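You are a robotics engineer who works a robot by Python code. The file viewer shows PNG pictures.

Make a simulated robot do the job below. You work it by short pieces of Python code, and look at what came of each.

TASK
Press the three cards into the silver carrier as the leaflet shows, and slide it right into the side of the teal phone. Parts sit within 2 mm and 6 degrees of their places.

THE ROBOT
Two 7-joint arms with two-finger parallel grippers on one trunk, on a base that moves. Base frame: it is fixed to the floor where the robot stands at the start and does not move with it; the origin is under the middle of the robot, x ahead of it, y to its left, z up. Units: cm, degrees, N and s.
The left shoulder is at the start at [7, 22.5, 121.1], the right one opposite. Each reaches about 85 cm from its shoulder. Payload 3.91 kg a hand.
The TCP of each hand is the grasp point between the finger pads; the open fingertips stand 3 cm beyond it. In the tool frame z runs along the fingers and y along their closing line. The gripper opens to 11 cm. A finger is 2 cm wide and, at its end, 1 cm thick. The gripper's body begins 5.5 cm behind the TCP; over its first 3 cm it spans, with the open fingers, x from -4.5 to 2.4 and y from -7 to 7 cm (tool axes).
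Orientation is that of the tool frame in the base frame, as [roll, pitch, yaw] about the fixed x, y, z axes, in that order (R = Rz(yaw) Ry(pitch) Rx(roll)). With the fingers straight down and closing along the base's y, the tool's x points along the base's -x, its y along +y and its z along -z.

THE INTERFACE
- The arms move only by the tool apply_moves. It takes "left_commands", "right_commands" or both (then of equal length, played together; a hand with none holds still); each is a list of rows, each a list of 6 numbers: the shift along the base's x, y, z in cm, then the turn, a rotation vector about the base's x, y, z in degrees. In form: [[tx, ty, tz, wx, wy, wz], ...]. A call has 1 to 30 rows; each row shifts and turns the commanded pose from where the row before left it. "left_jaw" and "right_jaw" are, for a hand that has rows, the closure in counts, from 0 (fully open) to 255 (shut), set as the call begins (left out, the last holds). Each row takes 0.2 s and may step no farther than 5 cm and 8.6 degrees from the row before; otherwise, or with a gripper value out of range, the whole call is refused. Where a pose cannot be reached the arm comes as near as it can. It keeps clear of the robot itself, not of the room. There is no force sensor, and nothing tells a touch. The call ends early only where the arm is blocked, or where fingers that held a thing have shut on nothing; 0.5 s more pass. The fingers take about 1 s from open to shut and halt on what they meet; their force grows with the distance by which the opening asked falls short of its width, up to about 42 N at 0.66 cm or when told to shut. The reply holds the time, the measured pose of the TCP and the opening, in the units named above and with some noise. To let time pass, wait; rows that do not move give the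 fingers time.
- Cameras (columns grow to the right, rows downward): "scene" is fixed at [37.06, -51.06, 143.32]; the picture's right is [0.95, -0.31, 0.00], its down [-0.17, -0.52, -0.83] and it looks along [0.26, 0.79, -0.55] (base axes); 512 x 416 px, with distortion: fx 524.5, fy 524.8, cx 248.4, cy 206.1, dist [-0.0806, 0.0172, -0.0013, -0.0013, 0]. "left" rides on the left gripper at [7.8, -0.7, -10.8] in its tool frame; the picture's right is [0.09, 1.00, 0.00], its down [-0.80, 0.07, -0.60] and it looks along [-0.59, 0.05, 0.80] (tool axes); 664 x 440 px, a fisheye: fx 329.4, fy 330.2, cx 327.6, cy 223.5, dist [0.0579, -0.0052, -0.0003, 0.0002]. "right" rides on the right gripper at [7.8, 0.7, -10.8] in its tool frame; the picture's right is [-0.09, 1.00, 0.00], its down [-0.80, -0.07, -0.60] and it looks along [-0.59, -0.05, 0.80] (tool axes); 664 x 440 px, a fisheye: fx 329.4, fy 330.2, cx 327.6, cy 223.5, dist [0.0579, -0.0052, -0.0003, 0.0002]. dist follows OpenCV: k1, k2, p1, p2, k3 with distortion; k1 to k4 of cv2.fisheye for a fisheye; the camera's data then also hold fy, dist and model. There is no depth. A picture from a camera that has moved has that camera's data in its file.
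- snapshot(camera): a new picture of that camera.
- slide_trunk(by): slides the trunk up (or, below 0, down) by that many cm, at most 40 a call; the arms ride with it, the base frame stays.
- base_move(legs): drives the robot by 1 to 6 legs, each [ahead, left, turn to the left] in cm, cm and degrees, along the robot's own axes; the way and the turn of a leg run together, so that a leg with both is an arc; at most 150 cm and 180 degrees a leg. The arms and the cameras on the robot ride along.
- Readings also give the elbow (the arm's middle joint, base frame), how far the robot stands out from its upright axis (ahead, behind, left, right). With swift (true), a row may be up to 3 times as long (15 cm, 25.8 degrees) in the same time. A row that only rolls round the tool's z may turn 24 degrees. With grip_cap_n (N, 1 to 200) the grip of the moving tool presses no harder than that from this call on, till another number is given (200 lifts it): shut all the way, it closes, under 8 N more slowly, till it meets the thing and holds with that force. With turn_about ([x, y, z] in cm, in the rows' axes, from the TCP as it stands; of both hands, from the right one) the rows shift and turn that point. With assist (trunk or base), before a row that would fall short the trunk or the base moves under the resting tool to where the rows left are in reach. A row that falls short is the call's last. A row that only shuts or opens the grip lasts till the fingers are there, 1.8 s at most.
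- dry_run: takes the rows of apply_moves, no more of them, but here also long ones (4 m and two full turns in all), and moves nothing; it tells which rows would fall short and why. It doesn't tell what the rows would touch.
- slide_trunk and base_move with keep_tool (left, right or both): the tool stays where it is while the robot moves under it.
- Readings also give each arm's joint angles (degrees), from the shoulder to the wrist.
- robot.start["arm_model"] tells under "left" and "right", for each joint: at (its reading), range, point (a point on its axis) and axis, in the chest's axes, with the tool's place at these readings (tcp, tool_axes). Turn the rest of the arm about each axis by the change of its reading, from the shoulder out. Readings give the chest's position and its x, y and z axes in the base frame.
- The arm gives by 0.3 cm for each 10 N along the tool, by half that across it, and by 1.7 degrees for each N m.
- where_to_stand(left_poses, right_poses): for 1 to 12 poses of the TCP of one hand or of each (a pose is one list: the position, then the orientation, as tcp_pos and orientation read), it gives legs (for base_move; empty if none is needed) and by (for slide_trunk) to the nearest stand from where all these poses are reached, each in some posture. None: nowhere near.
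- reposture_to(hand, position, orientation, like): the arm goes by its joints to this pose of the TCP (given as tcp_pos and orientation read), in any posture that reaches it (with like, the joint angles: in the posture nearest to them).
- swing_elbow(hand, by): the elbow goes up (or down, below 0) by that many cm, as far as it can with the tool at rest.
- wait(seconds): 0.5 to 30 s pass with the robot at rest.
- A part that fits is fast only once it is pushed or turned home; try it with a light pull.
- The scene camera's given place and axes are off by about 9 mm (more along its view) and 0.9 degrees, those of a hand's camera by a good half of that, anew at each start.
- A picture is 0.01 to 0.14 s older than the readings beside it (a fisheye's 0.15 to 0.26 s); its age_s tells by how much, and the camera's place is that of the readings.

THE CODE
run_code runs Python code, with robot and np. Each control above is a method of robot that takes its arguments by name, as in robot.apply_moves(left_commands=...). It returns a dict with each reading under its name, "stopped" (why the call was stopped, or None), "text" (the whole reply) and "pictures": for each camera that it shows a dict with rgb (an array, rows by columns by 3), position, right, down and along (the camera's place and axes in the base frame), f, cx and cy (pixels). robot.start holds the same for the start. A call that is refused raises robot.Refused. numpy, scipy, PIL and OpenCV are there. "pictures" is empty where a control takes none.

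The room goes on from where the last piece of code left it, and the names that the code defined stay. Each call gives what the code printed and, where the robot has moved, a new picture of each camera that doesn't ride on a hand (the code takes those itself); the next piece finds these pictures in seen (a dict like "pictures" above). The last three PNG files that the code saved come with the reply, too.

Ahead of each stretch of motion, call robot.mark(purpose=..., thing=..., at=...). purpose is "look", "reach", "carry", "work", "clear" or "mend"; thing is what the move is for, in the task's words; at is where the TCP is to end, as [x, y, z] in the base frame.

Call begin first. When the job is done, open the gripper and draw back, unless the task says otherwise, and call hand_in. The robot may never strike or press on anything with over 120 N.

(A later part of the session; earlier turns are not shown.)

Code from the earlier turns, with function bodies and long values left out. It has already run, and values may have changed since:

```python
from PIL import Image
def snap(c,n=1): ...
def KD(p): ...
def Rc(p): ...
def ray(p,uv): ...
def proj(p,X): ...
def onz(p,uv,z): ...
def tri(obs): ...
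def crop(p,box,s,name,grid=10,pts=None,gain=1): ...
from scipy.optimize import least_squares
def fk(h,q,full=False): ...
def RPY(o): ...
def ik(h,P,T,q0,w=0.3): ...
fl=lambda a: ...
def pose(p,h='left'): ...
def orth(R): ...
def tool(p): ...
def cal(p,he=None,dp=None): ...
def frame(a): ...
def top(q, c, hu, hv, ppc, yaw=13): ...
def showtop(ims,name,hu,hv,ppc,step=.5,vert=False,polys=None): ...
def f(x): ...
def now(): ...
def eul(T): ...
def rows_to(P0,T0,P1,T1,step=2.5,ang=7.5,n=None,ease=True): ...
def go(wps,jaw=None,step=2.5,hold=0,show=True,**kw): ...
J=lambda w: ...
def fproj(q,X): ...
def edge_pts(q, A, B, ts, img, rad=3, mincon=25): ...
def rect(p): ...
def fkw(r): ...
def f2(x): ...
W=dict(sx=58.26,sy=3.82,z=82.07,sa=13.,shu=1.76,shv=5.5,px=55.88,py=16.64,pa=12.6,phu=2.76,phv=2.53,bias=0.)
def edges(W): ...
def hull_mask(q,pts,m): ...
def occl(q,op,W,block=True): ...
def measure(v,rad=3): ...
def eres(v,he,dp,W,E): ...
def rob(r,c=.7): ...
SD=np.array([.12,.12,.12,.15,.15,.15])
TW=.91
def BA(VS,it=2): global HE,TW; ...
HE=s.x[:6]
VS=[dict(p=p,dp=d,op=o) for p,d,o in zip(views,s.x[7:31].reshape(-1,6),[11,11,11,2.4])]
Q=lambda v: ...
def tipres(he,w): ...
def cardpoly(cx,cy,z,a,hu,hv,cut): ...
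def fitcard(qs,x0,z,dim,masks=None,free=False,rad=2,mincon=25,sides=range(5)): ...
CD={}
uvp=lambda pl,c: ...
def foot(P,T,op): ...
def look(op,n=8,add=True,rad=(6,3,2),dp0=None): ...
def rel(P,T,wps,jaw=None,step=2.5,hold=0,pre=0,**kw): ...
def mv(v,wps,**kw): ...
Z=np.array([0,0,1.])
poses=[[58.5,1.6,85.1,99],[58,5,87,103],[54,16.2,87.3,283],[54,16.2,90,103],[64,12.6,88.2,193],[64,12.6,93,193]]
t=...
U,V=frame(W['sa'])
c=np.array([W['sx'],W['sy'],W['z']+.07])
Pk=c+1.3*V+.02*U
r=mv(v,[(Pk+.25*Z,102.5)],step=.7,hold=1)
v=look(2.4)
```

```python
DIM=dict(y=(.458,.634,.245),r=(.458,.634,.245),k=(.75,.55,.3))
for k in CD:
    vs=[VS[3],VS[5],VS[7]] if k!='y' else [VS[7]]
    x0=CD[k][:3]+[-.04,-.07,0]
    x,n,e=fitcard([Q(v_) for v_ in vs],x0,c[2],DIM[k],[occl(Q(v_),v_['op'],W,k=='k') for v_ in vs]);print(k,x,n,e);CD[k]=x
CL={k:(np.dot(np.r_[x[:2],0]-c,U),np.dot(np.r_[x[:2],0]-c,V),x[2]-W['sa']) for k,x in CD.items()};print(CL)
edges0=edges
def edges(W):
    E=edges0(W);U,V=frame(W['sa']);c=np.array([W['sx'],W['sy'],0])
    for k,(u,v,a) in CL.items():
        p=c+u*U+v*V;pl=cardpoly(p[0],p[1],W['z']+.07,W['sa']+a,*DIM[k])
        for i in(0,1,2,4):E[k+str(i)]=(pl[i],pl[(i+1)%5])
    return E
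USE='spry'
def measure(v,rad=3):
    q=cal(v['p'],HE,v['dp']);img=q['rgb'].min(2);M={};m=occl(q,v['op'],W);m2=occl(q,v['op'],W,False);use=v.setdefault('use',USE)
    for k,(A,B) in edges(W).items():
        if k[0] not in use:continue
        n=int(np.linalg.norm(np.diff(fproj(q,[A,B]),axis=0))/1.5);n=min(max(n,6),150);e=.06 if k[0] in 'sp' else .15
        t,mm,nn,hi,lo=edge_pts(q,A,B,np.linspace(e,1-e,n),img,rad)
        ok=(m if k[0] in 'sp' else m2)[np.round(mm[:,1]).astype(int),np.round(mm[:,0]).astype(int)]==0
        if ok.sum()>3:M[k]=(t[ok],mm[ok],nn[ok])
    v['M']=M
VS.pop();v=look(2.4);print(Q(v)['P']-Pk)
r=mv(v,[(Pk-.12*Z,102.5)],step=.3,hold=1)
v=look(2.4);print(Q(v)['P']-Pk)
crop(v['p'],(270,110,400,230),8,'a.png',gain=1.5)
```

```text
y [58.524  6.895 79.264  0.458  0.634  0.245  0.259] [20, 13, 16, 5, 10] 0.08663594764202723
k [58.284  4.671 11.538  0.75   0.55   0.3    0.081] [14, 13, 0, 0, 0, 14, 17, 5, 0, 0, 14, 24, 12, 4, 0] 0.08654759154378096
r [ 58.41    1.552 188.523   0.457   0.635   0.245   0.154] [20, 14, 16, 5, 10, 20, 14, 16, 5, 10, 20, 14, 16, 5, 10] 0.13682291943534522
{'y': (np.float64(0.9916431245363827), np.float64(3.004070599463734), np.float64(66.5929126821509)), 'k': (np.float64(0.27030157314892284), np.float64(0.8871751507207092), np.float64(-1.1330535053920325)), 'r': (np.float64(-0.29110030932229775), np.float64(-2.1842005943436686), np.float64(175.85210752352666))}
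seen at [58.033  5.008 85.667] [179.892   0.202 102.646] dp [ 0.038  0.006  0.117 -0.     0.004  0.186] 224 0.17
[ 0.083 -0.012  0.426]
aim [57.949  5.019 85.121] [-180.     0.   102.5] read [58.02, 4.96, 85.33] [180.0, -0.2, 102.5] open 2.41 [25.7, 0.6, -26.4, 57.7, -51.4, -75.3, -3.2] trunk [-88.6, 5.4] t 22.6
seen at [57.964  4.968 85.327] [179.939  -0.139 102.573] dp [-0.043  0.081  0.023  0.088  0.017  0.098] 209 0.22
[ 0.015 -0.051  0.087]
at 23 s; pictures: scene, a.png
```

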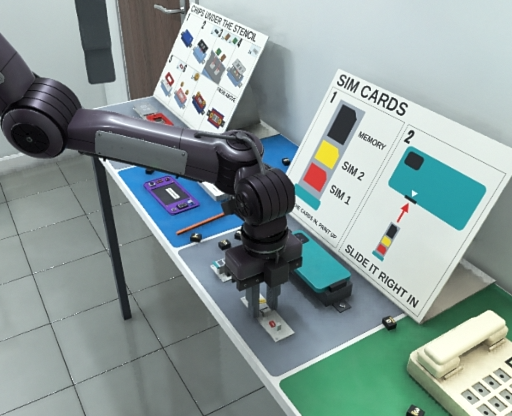

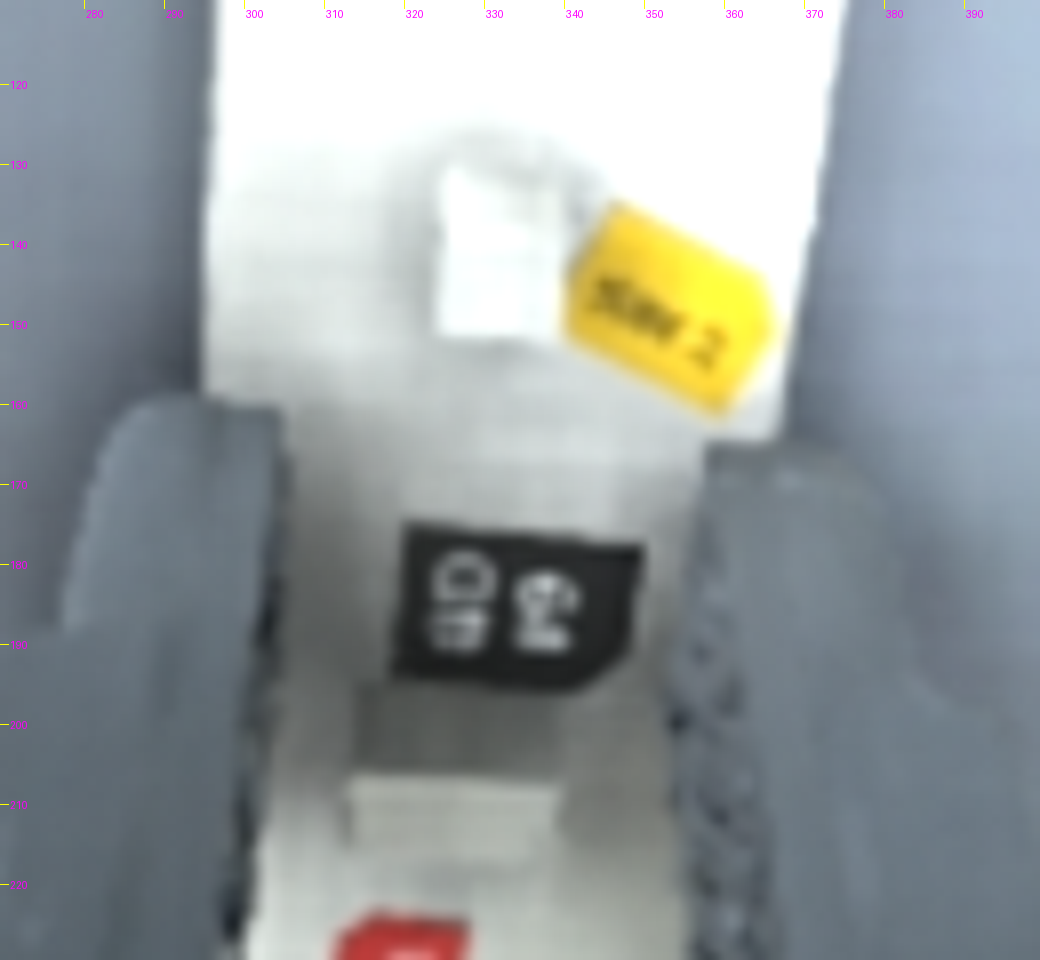

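```python
vt=v
r=robot.apply_moves(left_commands=[[0,0,.08,0,0,0]]+[[0]*6]*5,left_jaw=255,grip_cap_n=6);print(r['stopped'],r['left_opening'],r['left_tcp_pos'],r['time'])
v=look(r['left_opening']);print(Q(v)['P']-Pk)
crop(v['p'],(270,110,400,230),8,'a.png',gain=1.5)
```

```text
None 1.46 [57.99, 4.91, 85.33] 24.9
seen at [57.931  4.924 85.331] [179.985   0.105 102.609] dp [ 0.007  0.03   0.042 -0.04  -0.005  0.14 ] 191 0.22
[-0.019 -0.095  0.09 ]
at 25 s; pictures: scene, a.png
```

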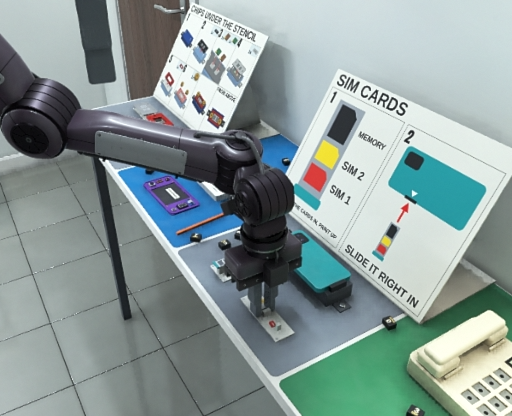

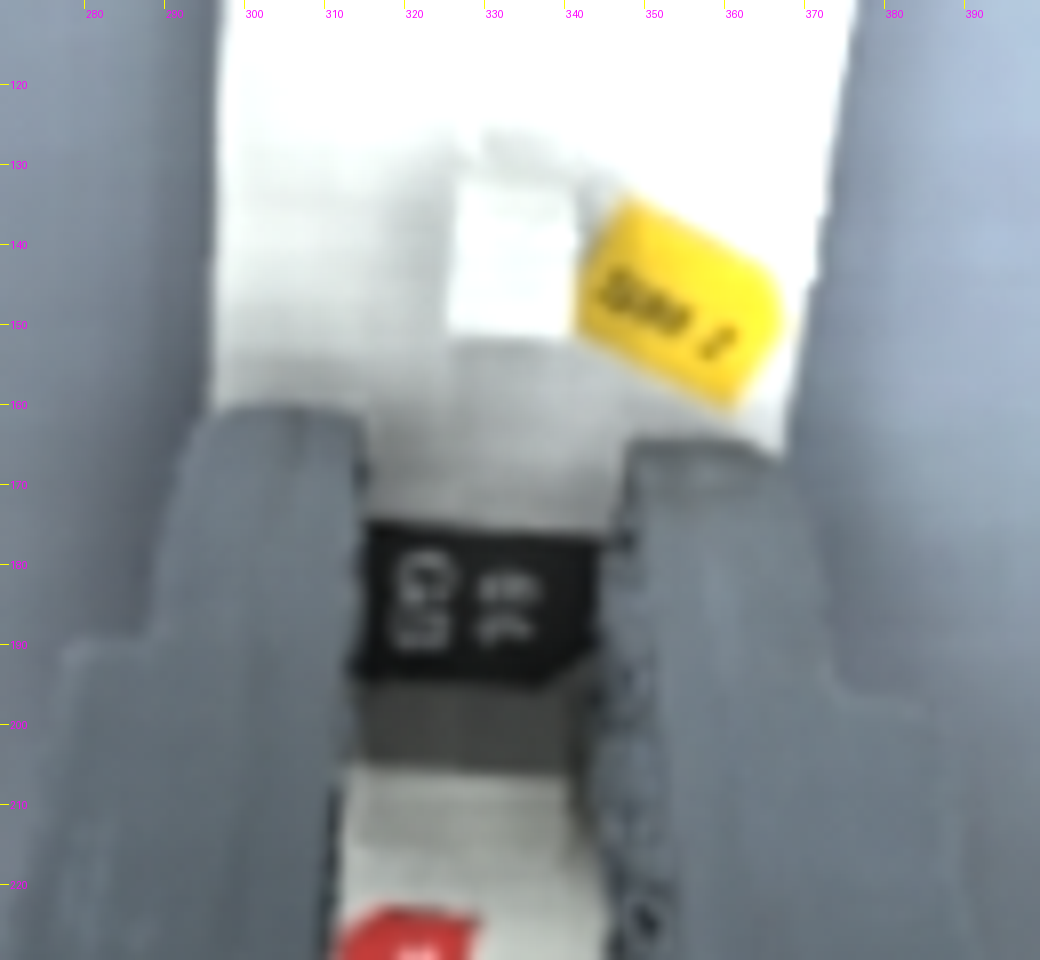

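```python
vg=v;vt['touch']=True;vg['touch']=True
for v_ in VS[:9]:v_['use']='spry' if v_ is VS[7] or v_ is VS[8] else 'spr'
BA(VS,1)
U,V=frame(W['sa']);c=np.array([W['sx'],W['sy'],W['z']+.07])
pc=np.array([W['px'],W['py'],W['z']+2.1])
showtop([top(Q(v_),pc,3,1.5,130,W['sa']) for v_ in (VS[2],VS[3],VS[5])],'b.png',3,1.5,130)
```

```text
HE [ 0.154 -0.03  -0.551  0.119 -0.319  0.254] 0.9230561562190462 {'sx': 58.189, 'sy': 3.754, 'z': 82.284, 'sa': 12.602, 'shu': 1.733, 'shv': 5.479, 'px': 55.833, 'py': 16.549, 'pa': 12.648, 'phu': 2.746, 'phv': 2.484, 'bias': 0.171} tips [ 0.152  0.248  0.191 -0.398 -0.253 -0.448 -0.853  0.241  0.871  0.341 -0.131 -0.149]
[ 37.646  23.715 117.789] [ 0.031 -0.043 -0.009 -0.03  -0.029 -0.02 ] 56 0.11
[47.025  4.899 96.105] [-0.084 -0.104  0.019  0.035  0.049 -0.136] 221 0.16
[55.101  5.065 96.031] [-0.015  0.009  0.001 -0.004 -0.044 -0.076] 329 0.14
[58.41   6.688 88.254] [-0.018 -0.026  0.036  0.039 -0.009  0.087] 437 0.12
[ 37.67   23.739 128.652] [ 0.08  -0.034  0.016 -0.055 -0.108  0.045] 83 0.15
[58.336  6.386 88.06 ] [ 0.002 -0.043 -0.087  0.055  0.025 -0.066] 427 0.1
[58.373  6.448 88.083] [-0.002  0.061 -0.054  0.01   0.051 -0.064] 430 0.1
[57.926  4.787 86.855] [ 0.042  0.146  0.007 -0.036 -0.019 -0.061] 250 0.17
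[58.019  4.984 85.641] [ 0.024 -0.018  0.092 -0.012  0.009  0.129] 225 0.18
[57.953  4.939 85.286] [-0.054  0.052 -0.018  0.081  0.016  0.052] 210 0.2
[57.92   4.894 85.286] [-0.003  0.    -0.003 -0.044 -0.008  0.095] 192 0.22
at 25 s; pictures: b.png
```

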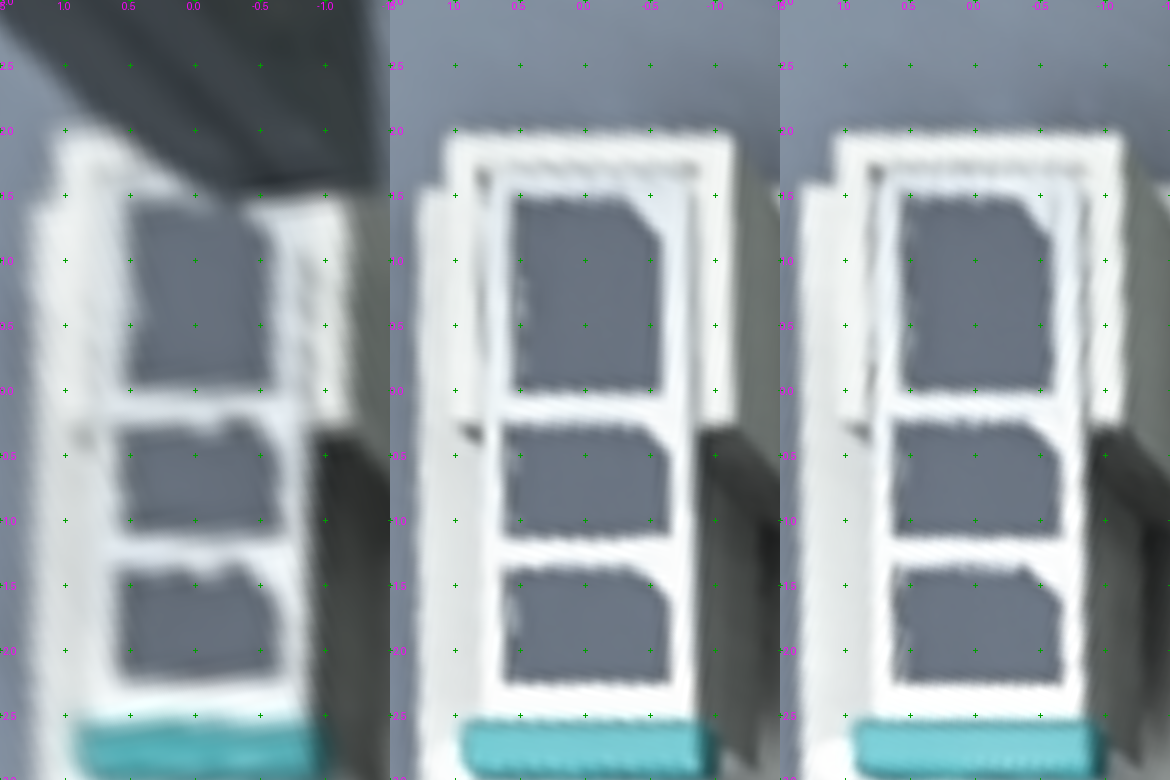

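```python
Pp=pc+.75*U+.38*V+3*Z
robot.mark(purpose='carry',thing='the black memory card',at=fl(Pp))
P=Q(v)['P']
r=mv(v,[(P+.12*V+.6*Z,102.6,.35),(P+.3*V+2*Z,102.6,.8),(P+2*V+3.1*Z,102.6,2.2),(Pp-2.6*V+1*Z,102.6,2.2),(Pp-1.8*V+1*Z,102.6,2.)],hold=1)
USE='sp';v=look(r['left_opening'])
crop(v['p'],(0,0,664,440),2,'a.png',grid=50)
crop(v['p'],(265,80,405,215),8,'c.png',gain=1.)
showtop([top(Q(v),pc,3,3,130,W['sa'])],'b.png',3,3,130)
```

```text
STOPPED time: 27.5
left_tcp_pos: [56.85, 15.37, 88.02]
left_orientation: [-179.8, -0.1, 102.6]
left_opening: 0.0
left_joint angles: [18.3, 4.8, -6.9, 69.9, -71.2, -83.0, -1.5]
left_elbow: [26.19, 24.86, 111.2]
right_tcp_pos: [38.33, -5.43, 131.87]
right_orientation: [180.0, -0.2, -180.0]
right_opening: 11.0
right_joint angles: [136.3, 28.3, -91.8, 127.6, -79.3, 44.3, -167.0]
right_elbow: [34.1, -34.91, 158.81]
left joints allow a turn about the tool's z of: [210.0, -280.0]
trunk travel left (down, up): [-88.5, 5.5]
robot x, y, heading: [7.59, -0.16, -0.1]
stands out: [54.7, 26.5, 30.2, 41.0]
chest position: [8.45, 0.07, 139.03]
chest axes: [[1.0, -0.0001, -0.0035], [0.0001, 1.0, 0.0], [0.0035, 0.0, 1.0]]
stopped in row 11 (left hand): the held thing left the tool; the commanded pose is now the measured one
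aim [56.875 15.327 88.384] [180.    0.  102.6] read [56.85, 15.37, 88.02] [-179.8, -0.1, 102.6] open 0.0 [18.3, 4.8, -6.9, 69.9, -71.2, -83.0, -1.5] trunk [-88.5, 5.5] t 27.5
seen at [56.807 15.603 88.219] [-179.75    -0.131  102.429] dp [ 0.106  0.089  0.108  0.025 -0.018 -0.026] 95 0.2
at 28 s; pictures: scene, a.png, c.png, b.png
```

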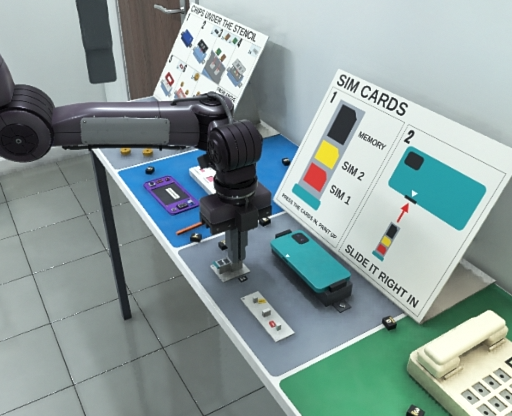

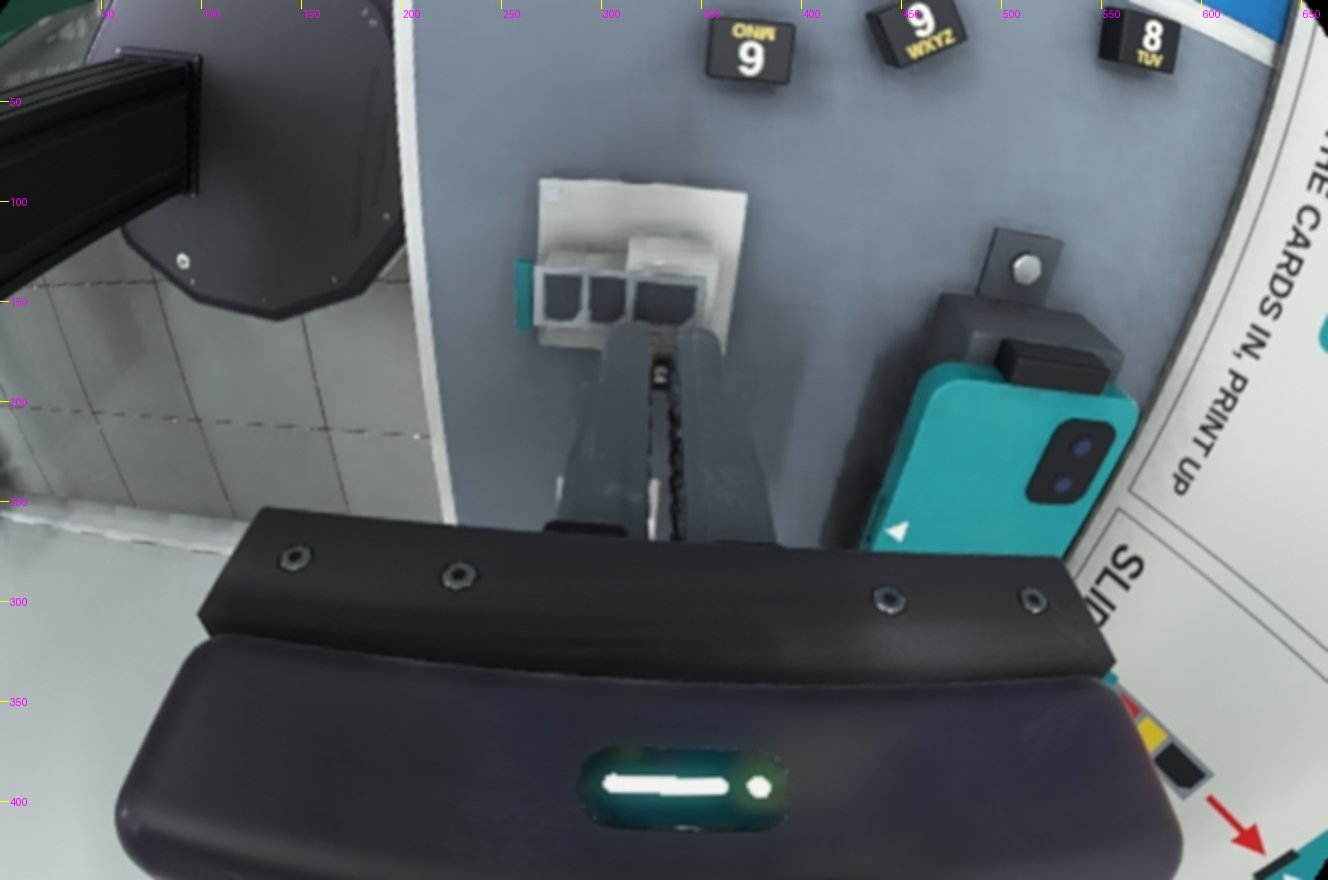

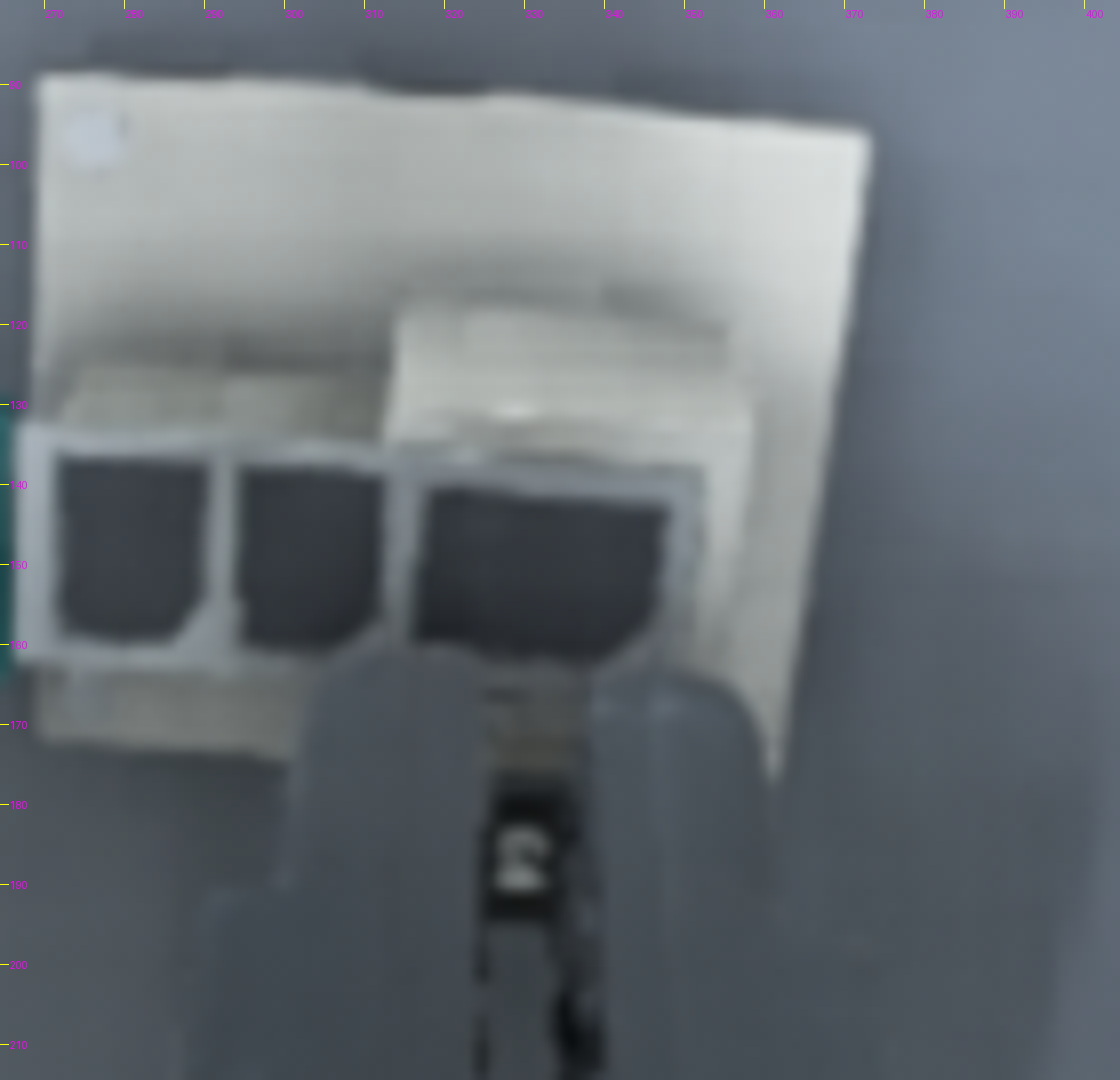

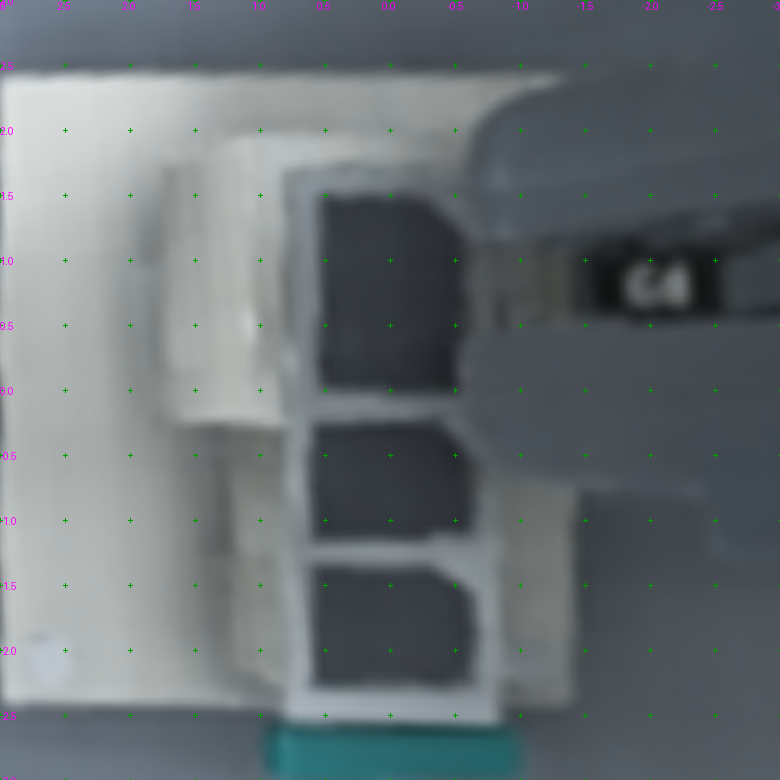

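```python
VS.pop()
kc=onz(Q(v),(330,186),W['z']-.15);p0=np.array([W['px'],W['py'],W['z']]);print(np.dot(kc-p0,U),np.dot(kc-p0,V))
Pk=p0+.55*U-3.7*V+(3-.2)*Z
robot.mark(purpose='mend',thing='the black memory card',at=fl(Pk))
r=mv(v,[(Pk+1.6*Z,102.6)],jaw=J(2.4),step=.8,hold=2)
v=look(2.4)
crop(v['p'],(255,80,405,235),7,'c.png',gain=1.4)
showtop([top(Q(v),p0-3*V-.13*Z,3,3,130,W['sa'])*1.4],'b.png',3,3,130)
S=snap('scene',6);crop(S,(205,245,300,340),10,'a.png')
```

```text
0.9249039336320406 -3.2988132833006727
aim [57.177 13.058 86.684] [180.    0.  102.6] read [57.28, 12.94, 86.4] [179.8, -0.1, 102.5] open 2.38 [20.1, 6.0, -14.9, 66.7, -63.3, -78.2, -2.6] trunk [-88.5, 5.5] t 29.0
seen at [57.268 13.021 86.523] [179.91   -0.072 102.504] dp [-0.037  0.064  0.043  0.128  0.044  0.065] 217 0.17
at 29 s; pictures: scene, c.png, b.png, a.png
```

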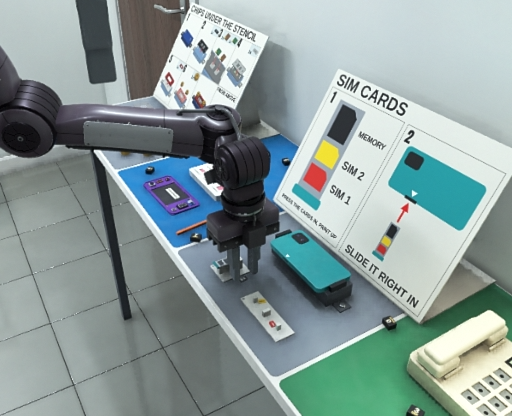

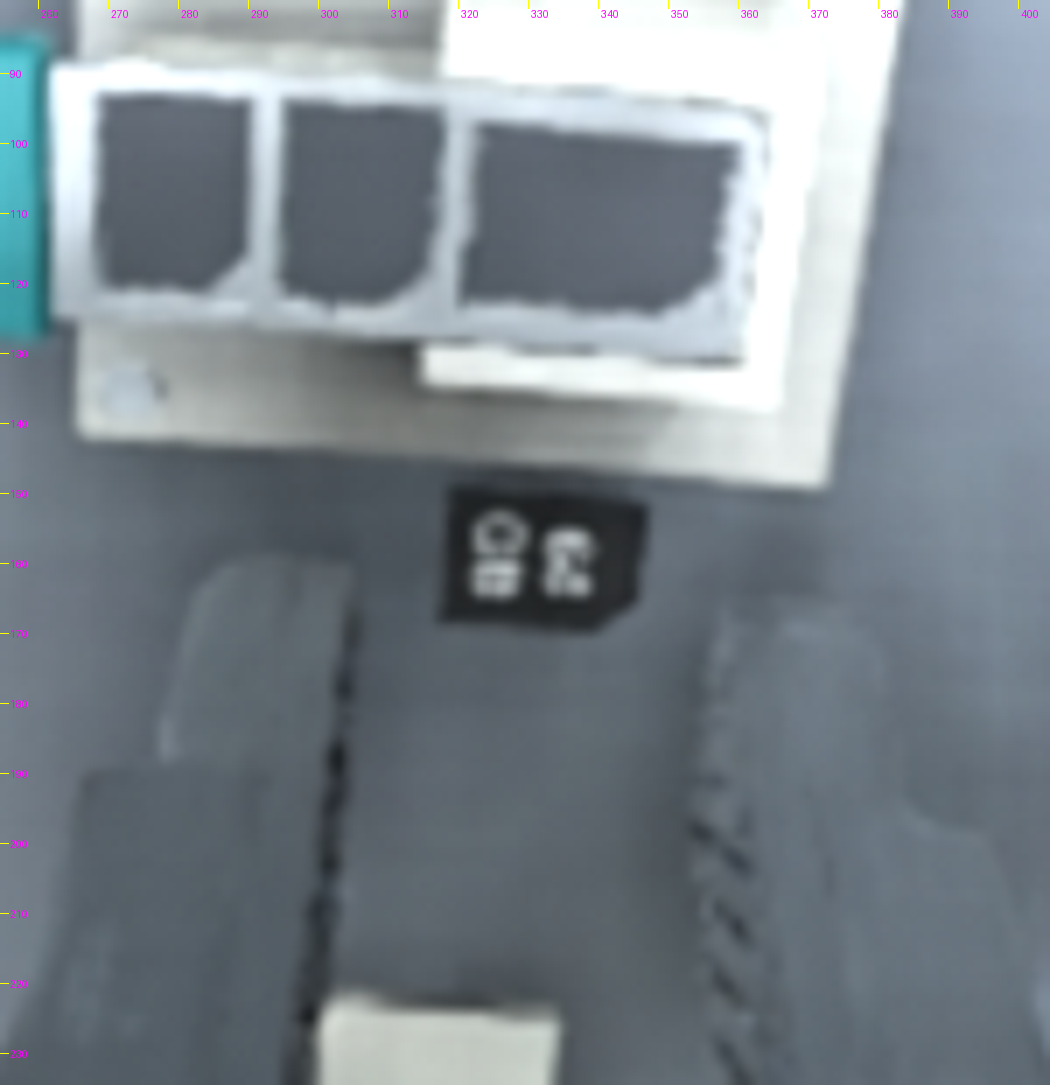

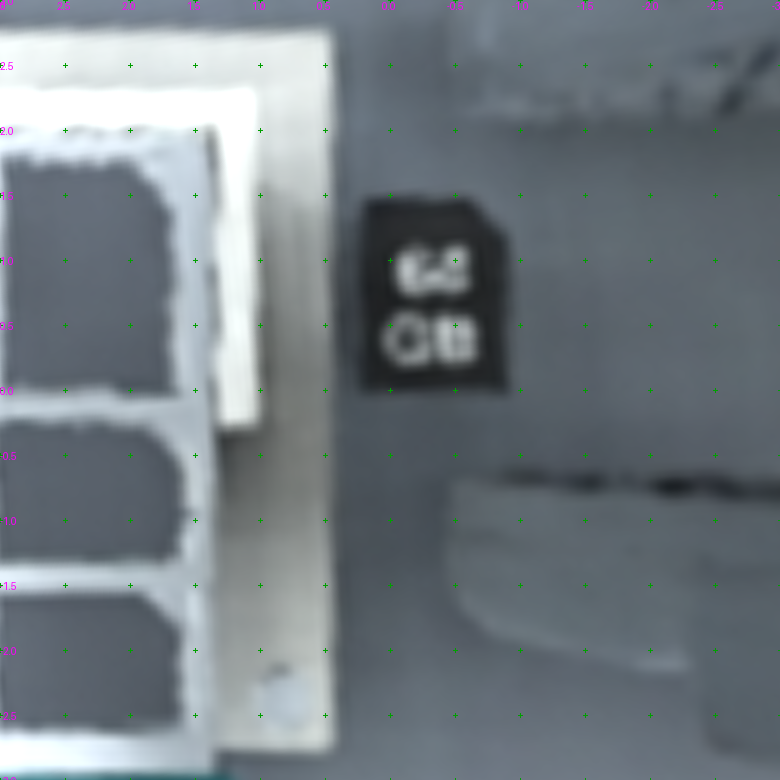

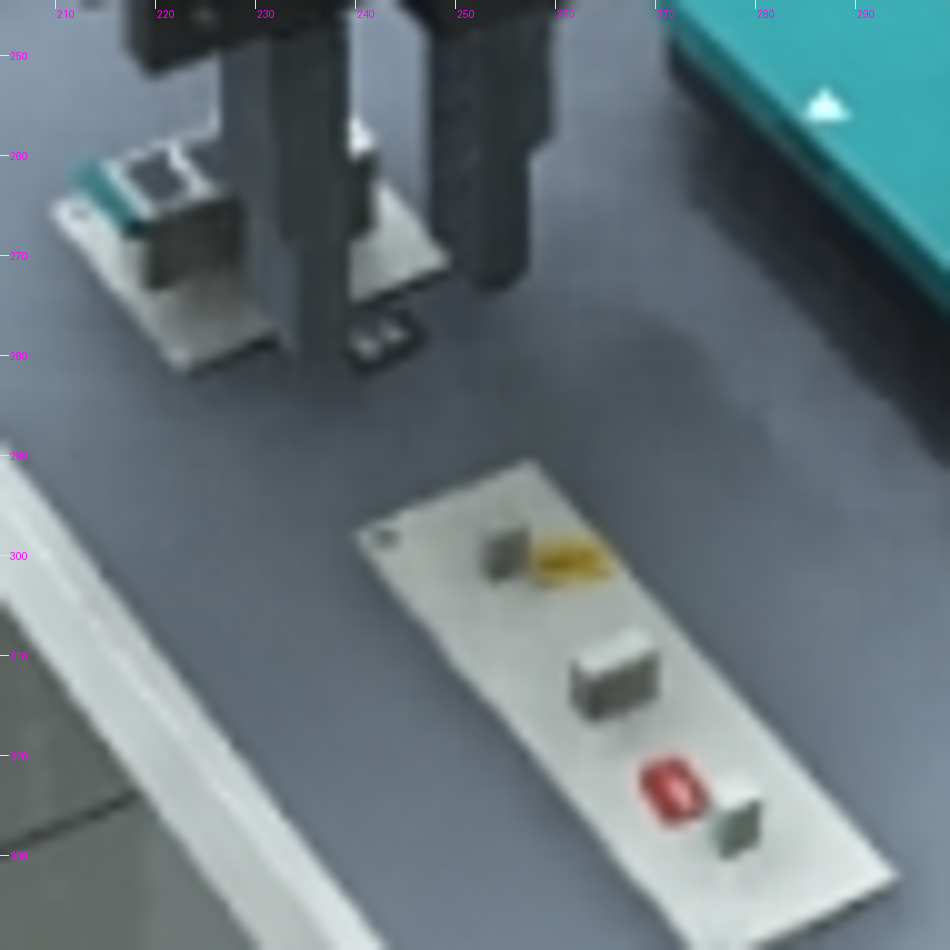

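```python
edges1=edges
W.update(mu=-5.55,mz=-.2,ma=12.6,ku=0.,kv=-.02,kz=2.1,ka=12.65,u2=-1.43,u1=-2.55,hk=.77,wk=.57,hs=.47,ws=.645,dep=.07,cw=.8)
W['ku']=.75
def pockets(W,z=0):
    U,V=frame(W['pa']);C=np.array([W['px'],W['py'],W['z']+W['kz']+z])+W['ku']*U+W['kv']*V;U,V=frame(W['ka'])
    return {k:(C+du*U,cardpoly(*(C+du*U),W['ka'],*d)) for k,du,d in[('K',0,(W['hk'],W['wk'],.3)),('Y',W['u2'],(W['hs'],W['ws'],.25)),('R',W['u1'],(W['hs'],W['ws'],.25))]}
def edges(W):
    E=edges1(W);U,V=frame(W['ma']);C=np.array([W['sx'],W['sy'],W['z']+W['mz']])+W['mu']*U
    E['m0']=(C-8*V,C+19*V)
    pk=pockets(W)
    for k,(C,pl) in pk.items():
        for i in(0,1,2,4):E[k+str(i)]=(pl[i],pl[(i+1)%5])
    return E
def seg(k,E,W,q):
    A,B=E[k]
    if k[0] in 'KYR' and np.dot(np.cross(B-A,Z),q['position']-A)>0:return A-W['dep']*Z,B-W['dep']*Z
    return A,B
def measure(v,rad=3):
    q=cal(v['p'],HE,v['dp']);img=q['rgb'].min(2);M={};m=occl(q,v['op'],W);m2=occl(q,v['op'],W,False);use=v.setdefault('use',USE);E=edges(W)
    if 'mask' in v:m=m|v['mask'];m2=m2|v['mask']
    for k in E:
        if k[0] not in use:continue
        A,B=seg(k,E,W,q)
        n=int(np.linalg.norm(np.diff(fproj(q,[A,B]),axis=0))/1.5);n=min(max(n,6),150);e=.06 if k[0] in 'spm' else .15
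        t,mm,nn,hi,lo=edge_pts(q,A,B,np.linspace(e,1-e,n),img,rad if k[0] not in 'KYR' else min(rad,3),18)
        ok=(m if k[0] in 'spm' else m2)[np.round(mm[:,1]).astype(int),np.round(mm[:,0]).astype(int)]==0
        if ok.sum()>3:M[k]=(t[ok],mm[ok],nn[ok])
    v['M']=M
def eres(v,he,dp,W,E):
    q=cal(v['p'],he,dp)
    if not v['M']:return np.zeros(0)
    X=[]
    for k,(t,m,n) in v['M'].items():
        A,B=seg(k,E,W,q);X.append(A+(B-A)*t[:,None])
    m=np.concatenate([x[1] for x in v['M'].values()]);n=np.concatenate([x[2] for x in v['M'].values()])
    return (((fproj(q,np.concatenate(X))-m)*n).sum(1)+W['bias'])/.5
from scipy.sparse import lil_matrix
def BA(VS,it=2,keys=None,quiet=False):
    global HE,TW
    for _ in range(it):
        for v in VS:measure(v)
        ks=keys or list(W);n=len(ks);w0=np.array([W[k] for k in ks])
        def parts(x):return x[:6],{**W,**dict(zip(ks,x[7:7+n]))},x[7+n:].reshape(-1,6)
        def Fv(v,he,d,Wx,E):return np.r_[d/SD,rob(eres(v,he,d,Wx,E)),(cal(v['p'],he,d)['P'][2]-3-Wx['z']-(Wx[v['touch']] if isinstance(v['touch'],str) else 0))/.01 if v.get('touch') else 0]
        def FF(x):
            he,Wx,dp=parts(x);E=edges(Wx)
            return [np.r_[he/.3,(x[6]-.93)/.1,Wx['bias']/.2,(x[7:7+n]-w0)/2,tipres(he,x[6])]]+[Fv(v,he,d,Wx,E) for v,d in zip(VS,dp)]
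        F=lambda x:np.concatenate(FF(x))
        def JJ(x):
            f0=FF(x);off=np.cumsum([0]+[len(a) for a in f0]);f0=np.concatenate(f0);Jm=np.zeros((len(f0),len(x)))
            for i in range(7+n):y=x.copy();y[i]+=1e-5;Jm[:,i]=(F(y)-f0)/1e-5
            for j in range(6):
                y=x.copy();y[7+n+j::6]+=1e-5;d=(F(y)-f0)/1e-5
                for a in range(len(VS)):Jm[off[a+1]:off[a+2],7+n+6*a+j]=d[off[a+1]:off[a+2]]
            return Jm
        s=least_squares(F,np.r_[HE,TW,w0,np.ravel([v['dp'] for v in VS])],JJ,max_nfev=12)
        HE=s.x[:6];TW=s.x[6];W.update(zip(ks,s.x[7:7+n]))
        for v,d in zip(VS,s.x[7+n:].reshape(-1,6)):v['dp']=d
    print('HE',HE,TW,{k:round(float(x),3) for k,x in W.items()},'tips',tipres(HE,TW)*.5)
    for v in (VS[-2:] if quiet else VS):e=eres(v,HE,v['dp'],W,edges(W))*.5;print(cal(v['p'],HE,v['dp'])['P'],v['dp'],len(e),np.median(np.abs(e)).round(2))
for i,v_ in enumerate(VS):v_['use']=v_['use']+'m'+('KYR' if i in(3,5,6,len(VS)-1) else '')
BA(VS,2)
U,V=frame(W['sa']);p0=np.array([W['px'],W['py'],W['z']]);pc=p0+W['kz']*Z
showtop([top(Q(v_),pc,3,1.5,130,W['sa']) for v_ in (VS[3],VS[5],VS[-1])],'b.png',3,1.5,130,polys=[uvp(pl,pc) for C,pl in pockets(W).values()])
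print(fitcard([Q(v)],np.r_[(p0+.72*U-3.34*V)[:2],12.6],W['z']+W['mz']+.07,DIM['k'],mincon=12))
```

```text
HE [ 0.151 -0.039 -0.569  0.089 -0.281  0.25 ] 0.92326636119607 {'sx': 58.185, 'sy': 3.756, 'z': 82.292, 'sa': 12.581, 'shu': 1.734, 'shv': 5.481, 'px': 55.833, 'py': 16.555, 'pa': 12.569, 'phu': 2.746, 'phv': 2.485, 'bias': 0.152, 'mu': -5.636, 'mz': -0.326, 'ma': 12.624, 'ku': 0.735, 'kv': -0.008, 'kz': 2.143, 'ka': 12.563, 'u2': -1.425, 'u1': -2.541, 'hk': 0.78, 'wk': 0.611, 'hs': 0.472, 'ws': 0.674, 'dep': 0.072, 'cw': 0.8} tips [ 0.259  0.263  0.283 -0.388 -0.355 -0.489 -0.938  0.19   0.914  0.339 -0.14  -0.164]
[ 37.688  23.711 117.787] [ 0.074 -0.048 -0.011 -0.029 -0.058 -0.024] 144 0.14
[47.058  4.893 96.112] [-0.051 -0.11   0.026  0.021  0.099 -0.072] 375 0.16
[55.141  5.056 96.02 ] [ 0.025  0.    -0.011  0.041  0.029 -0.047] 489 0.15
[58.416  6.691 88.255] [-0.013 -0.023  0.038  0.007  0.022  0.058] 691 0.13
[ 37.684  23.732 128.66 ] [ 0.094 -0.041  0.024 -0.064 -0.13   0.037] 171 0.15
[58.338  6.397 88.061] [ 0.004 -0.032 -0.087 -0.028  0.035 -0.096] 678 0.06
[58.376  6.456 88.084] [ 0.001  0.069 -0.052 -0.064  0.078 -0.107] 678 0.06
[57.921  4.779 86.828] [ 0.037  0.139 -0.019 -0.1   -0.145 -0.029] 347 0.15
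[58.016  4.983 85.638] [ 0.021 -0.019  0.089 -0.042 -0.016  0.101] 315 0.15
[57.954  4.939 85.296] [-0.053  0.052 -0.008  0.136  0.103  0.079] 298 0.16
[57.917  4.896 85.294] [-0.007  0.003  0.005 -0.068 -0.001  0.045] 280 0.15
[57.268 13.022 86.502] [-0.037  0.065  0.022  0.048 -0.117  0.047] 512 0.16
(array([57.313, 13.409, 13.232,  0.75 ,  0.551,  0.3  , -0.083]), [17, 20, 12, 6, 19], np.float64(0.1439785002538962))
at 29 s; pictures: b.png
```

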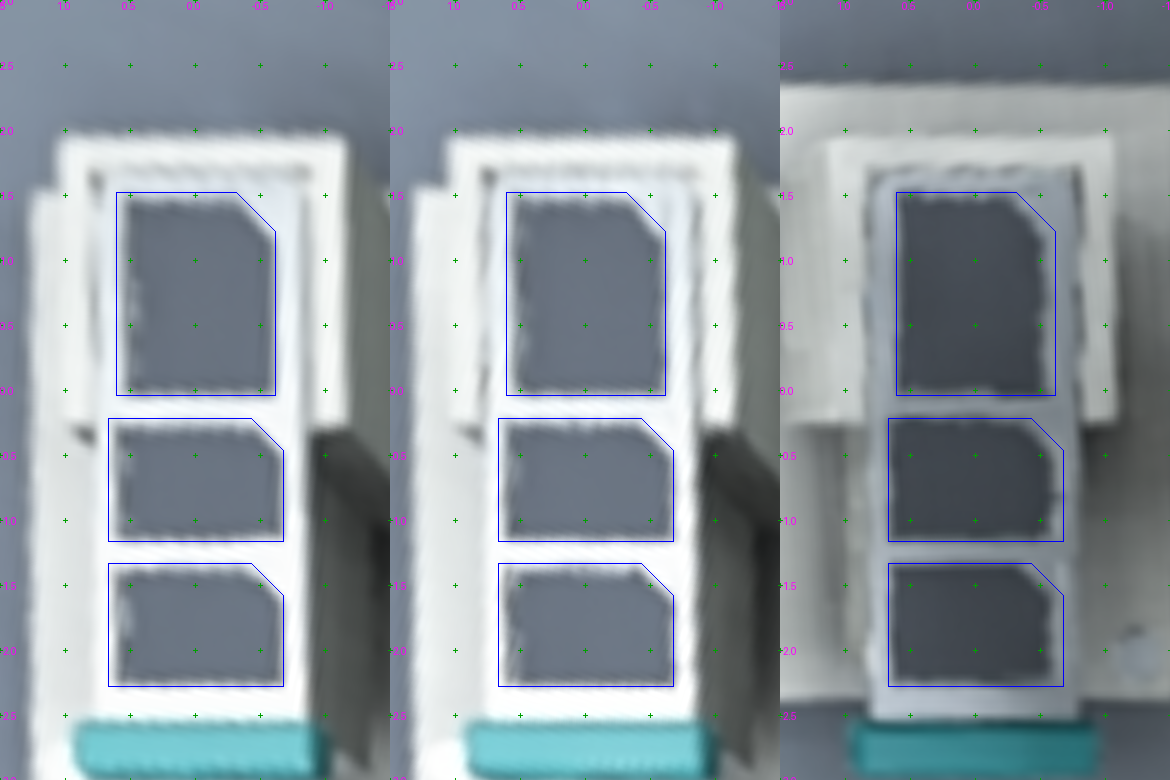

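```python
USE='pmKYR'
Pk=np.array([57.313,13.409,W['z']-.31+3])-.36*V
r=mv(v,[(Pk+.4*Z,103,.6),(Pk-.2*Z,103,.3)],jaw=J(2.0),hold=2)
v=look(r['left_opening']);print(Q(v)['P']-Pk)
crop(v['p'],(270,110,400,230),8,'a.png',gain=1.8)
```

```text
aim [57.391 13.058 84.782] [180.   0. 103.] read [57.24, 12.83, 85.1] [180.0, -0.1, 103.0] open 2.0 [20.9, 7.4, -18.4, 64.2, -59.1, -74.7, -3.9] trunk [-88.5, 5.5] t 30.5
seen at [57.254 12.965 85.033] [179.592   0.026 102.945] dp [-0.076  0.117 -0.012  0.109 -0.412 -0.018] 412 0.23
[-0.138 -0.093  0.051]
at 31 s; pictures: scene, a.png
```

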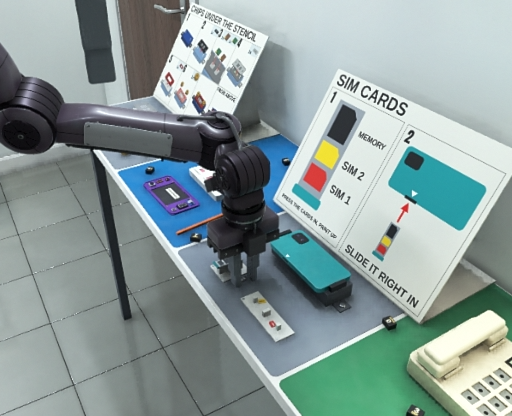

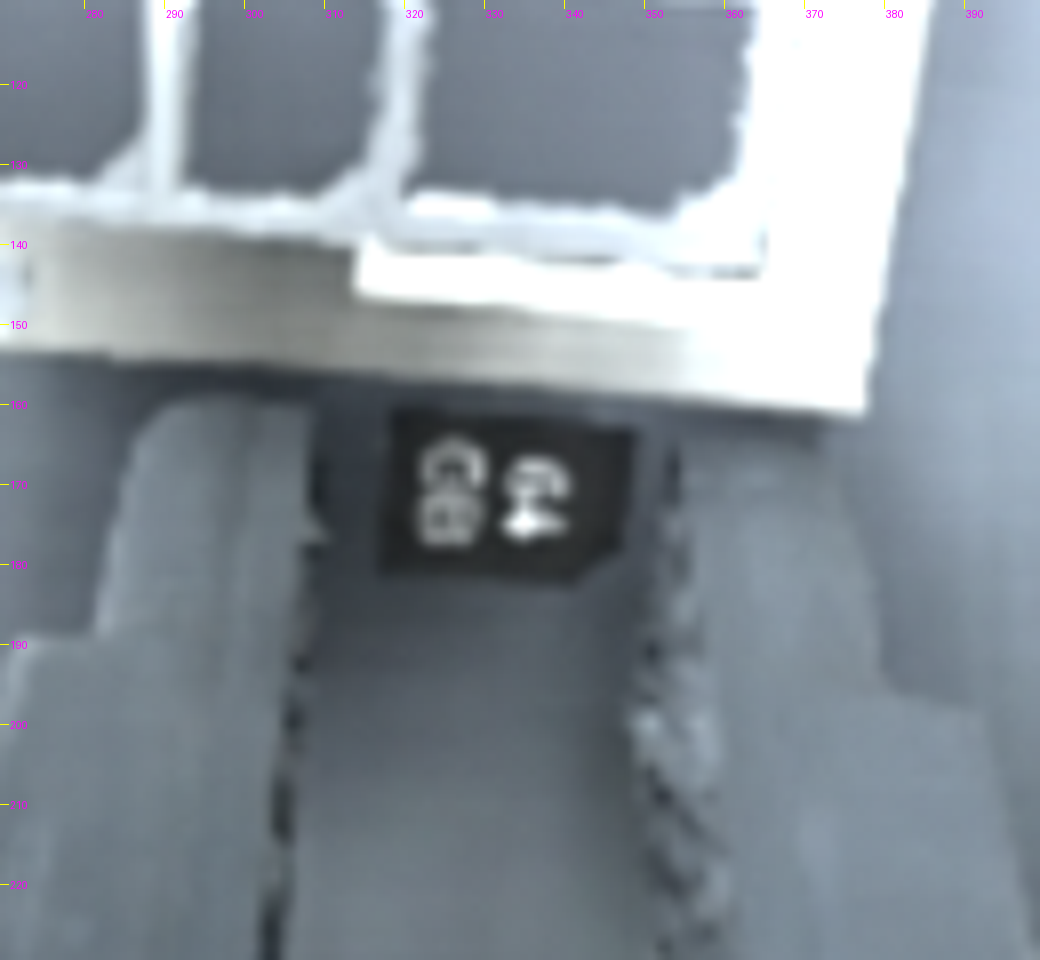

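```python
d=.1*V+.1*U-.15*Z
r=robot.apply_moves(left_commands=[fl(np.r_[d,0,0,0])]+[[0]*6]*2);print(r['stopped'],r['left_opening'],r['left_tcp_pos'],r['left_joint angles'],r['time'])
v=look(r['left_opening']);print(Q(v)['P']-Pk)
crop(v['p'],(270,110,400,230),8,'a.png',gain=1.8)
```

```text
None 2.0 [57.24, 12.83, 85.1] [21.1, 7.5, -18.4, 63.8, -59.1, -74.5, -4.1] 31.2
seen at [57.261 12.967 85.03 ] [179.676   0.049 102.927] dp [-0.071  0.116 -0.019  0.101 -0.362 -0.016] 414 0.24
[-0.13  -0.091  0.048]
at 31 s; pictures: scene, a.png
```

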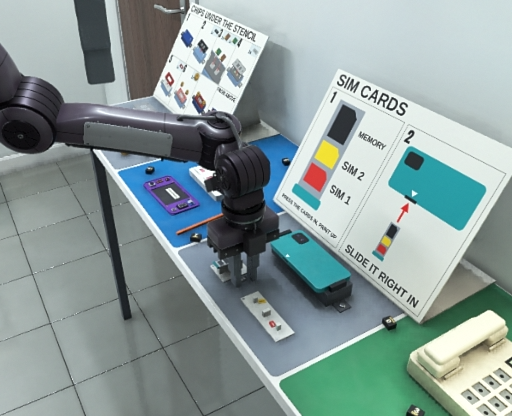

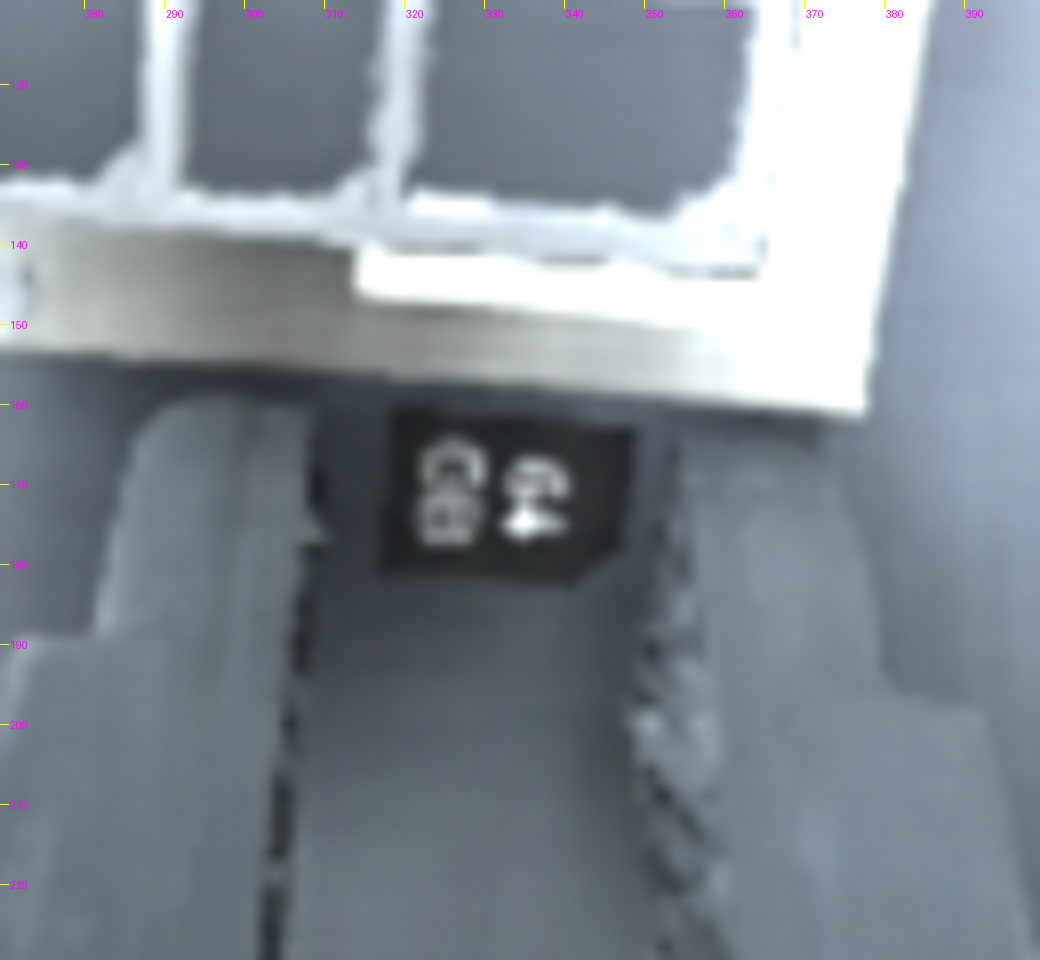

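```python
VS.pop()
r=robot.apply_moves(left_commands=[[0,0,.15,0,0,0]]+[[0]*6]*5,left_jaw=255,grip_cap_n=4);print(r['stopped'],r['left_opening'],r['left_tcp_pos'],r['time'])
v=look(r['left_opening'],add=False);print(Q(v)['P']-Pk);G=[v['p']]
def strip(ps,box,s,name,gain=1):
    ims=[]
    for p in ps:crop(p,box,s,'/tmp/t.png',gain=gain);ims.append(np.array(Image.open('/tmp/t.png')))
    Image.fromarray(np.concatenate(ims,1)).save(name)
if 1.3<r['left_opening']<1.56:
    r=robot.apply_moves(left_commands=[[0,0,.3,0,0,0]]*2+[[0]*6]*2);print(r['stopped'],r['left_opening'],r['left_tcp_pos'],r['time'])
    v=look(r['left_opening'],add=False);G.append(v['p'])
    r=robot.wait(seconds=2);print(r['left_opening']);v=look(r['left_opening'],add=False);G.append(v['p'])
strip(G,(305,150,360,200),9,'a.png',1.8)
```

```text
None 1.46 [57.45, 13.08, 85.08] 32.7
seen at [57.434 13.189 85.037] [179.827   0.245 103.172] dp [-0.054  0.059  0.16   0.047 -0.103 -0.045] 414 0.15
[0.042 0.132 0.055]
None 1.46 [57.4, 13.16, 85.44] 34.1
seen at [57.382 13.265 85.365] [179.992   0.286 103.216] dp [-0.032  0.11   0.045 -0.039 -0.08  -0.077] 413 0.24
1.46
seen at [57.349 13.154 85.388] [179.997   0.277 103.207] dp [-0.054  0.031 -0.096  0.005 -0.108  0.022] 409 0.16
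at 36 s; pictures: scene, t.png, a.png
```

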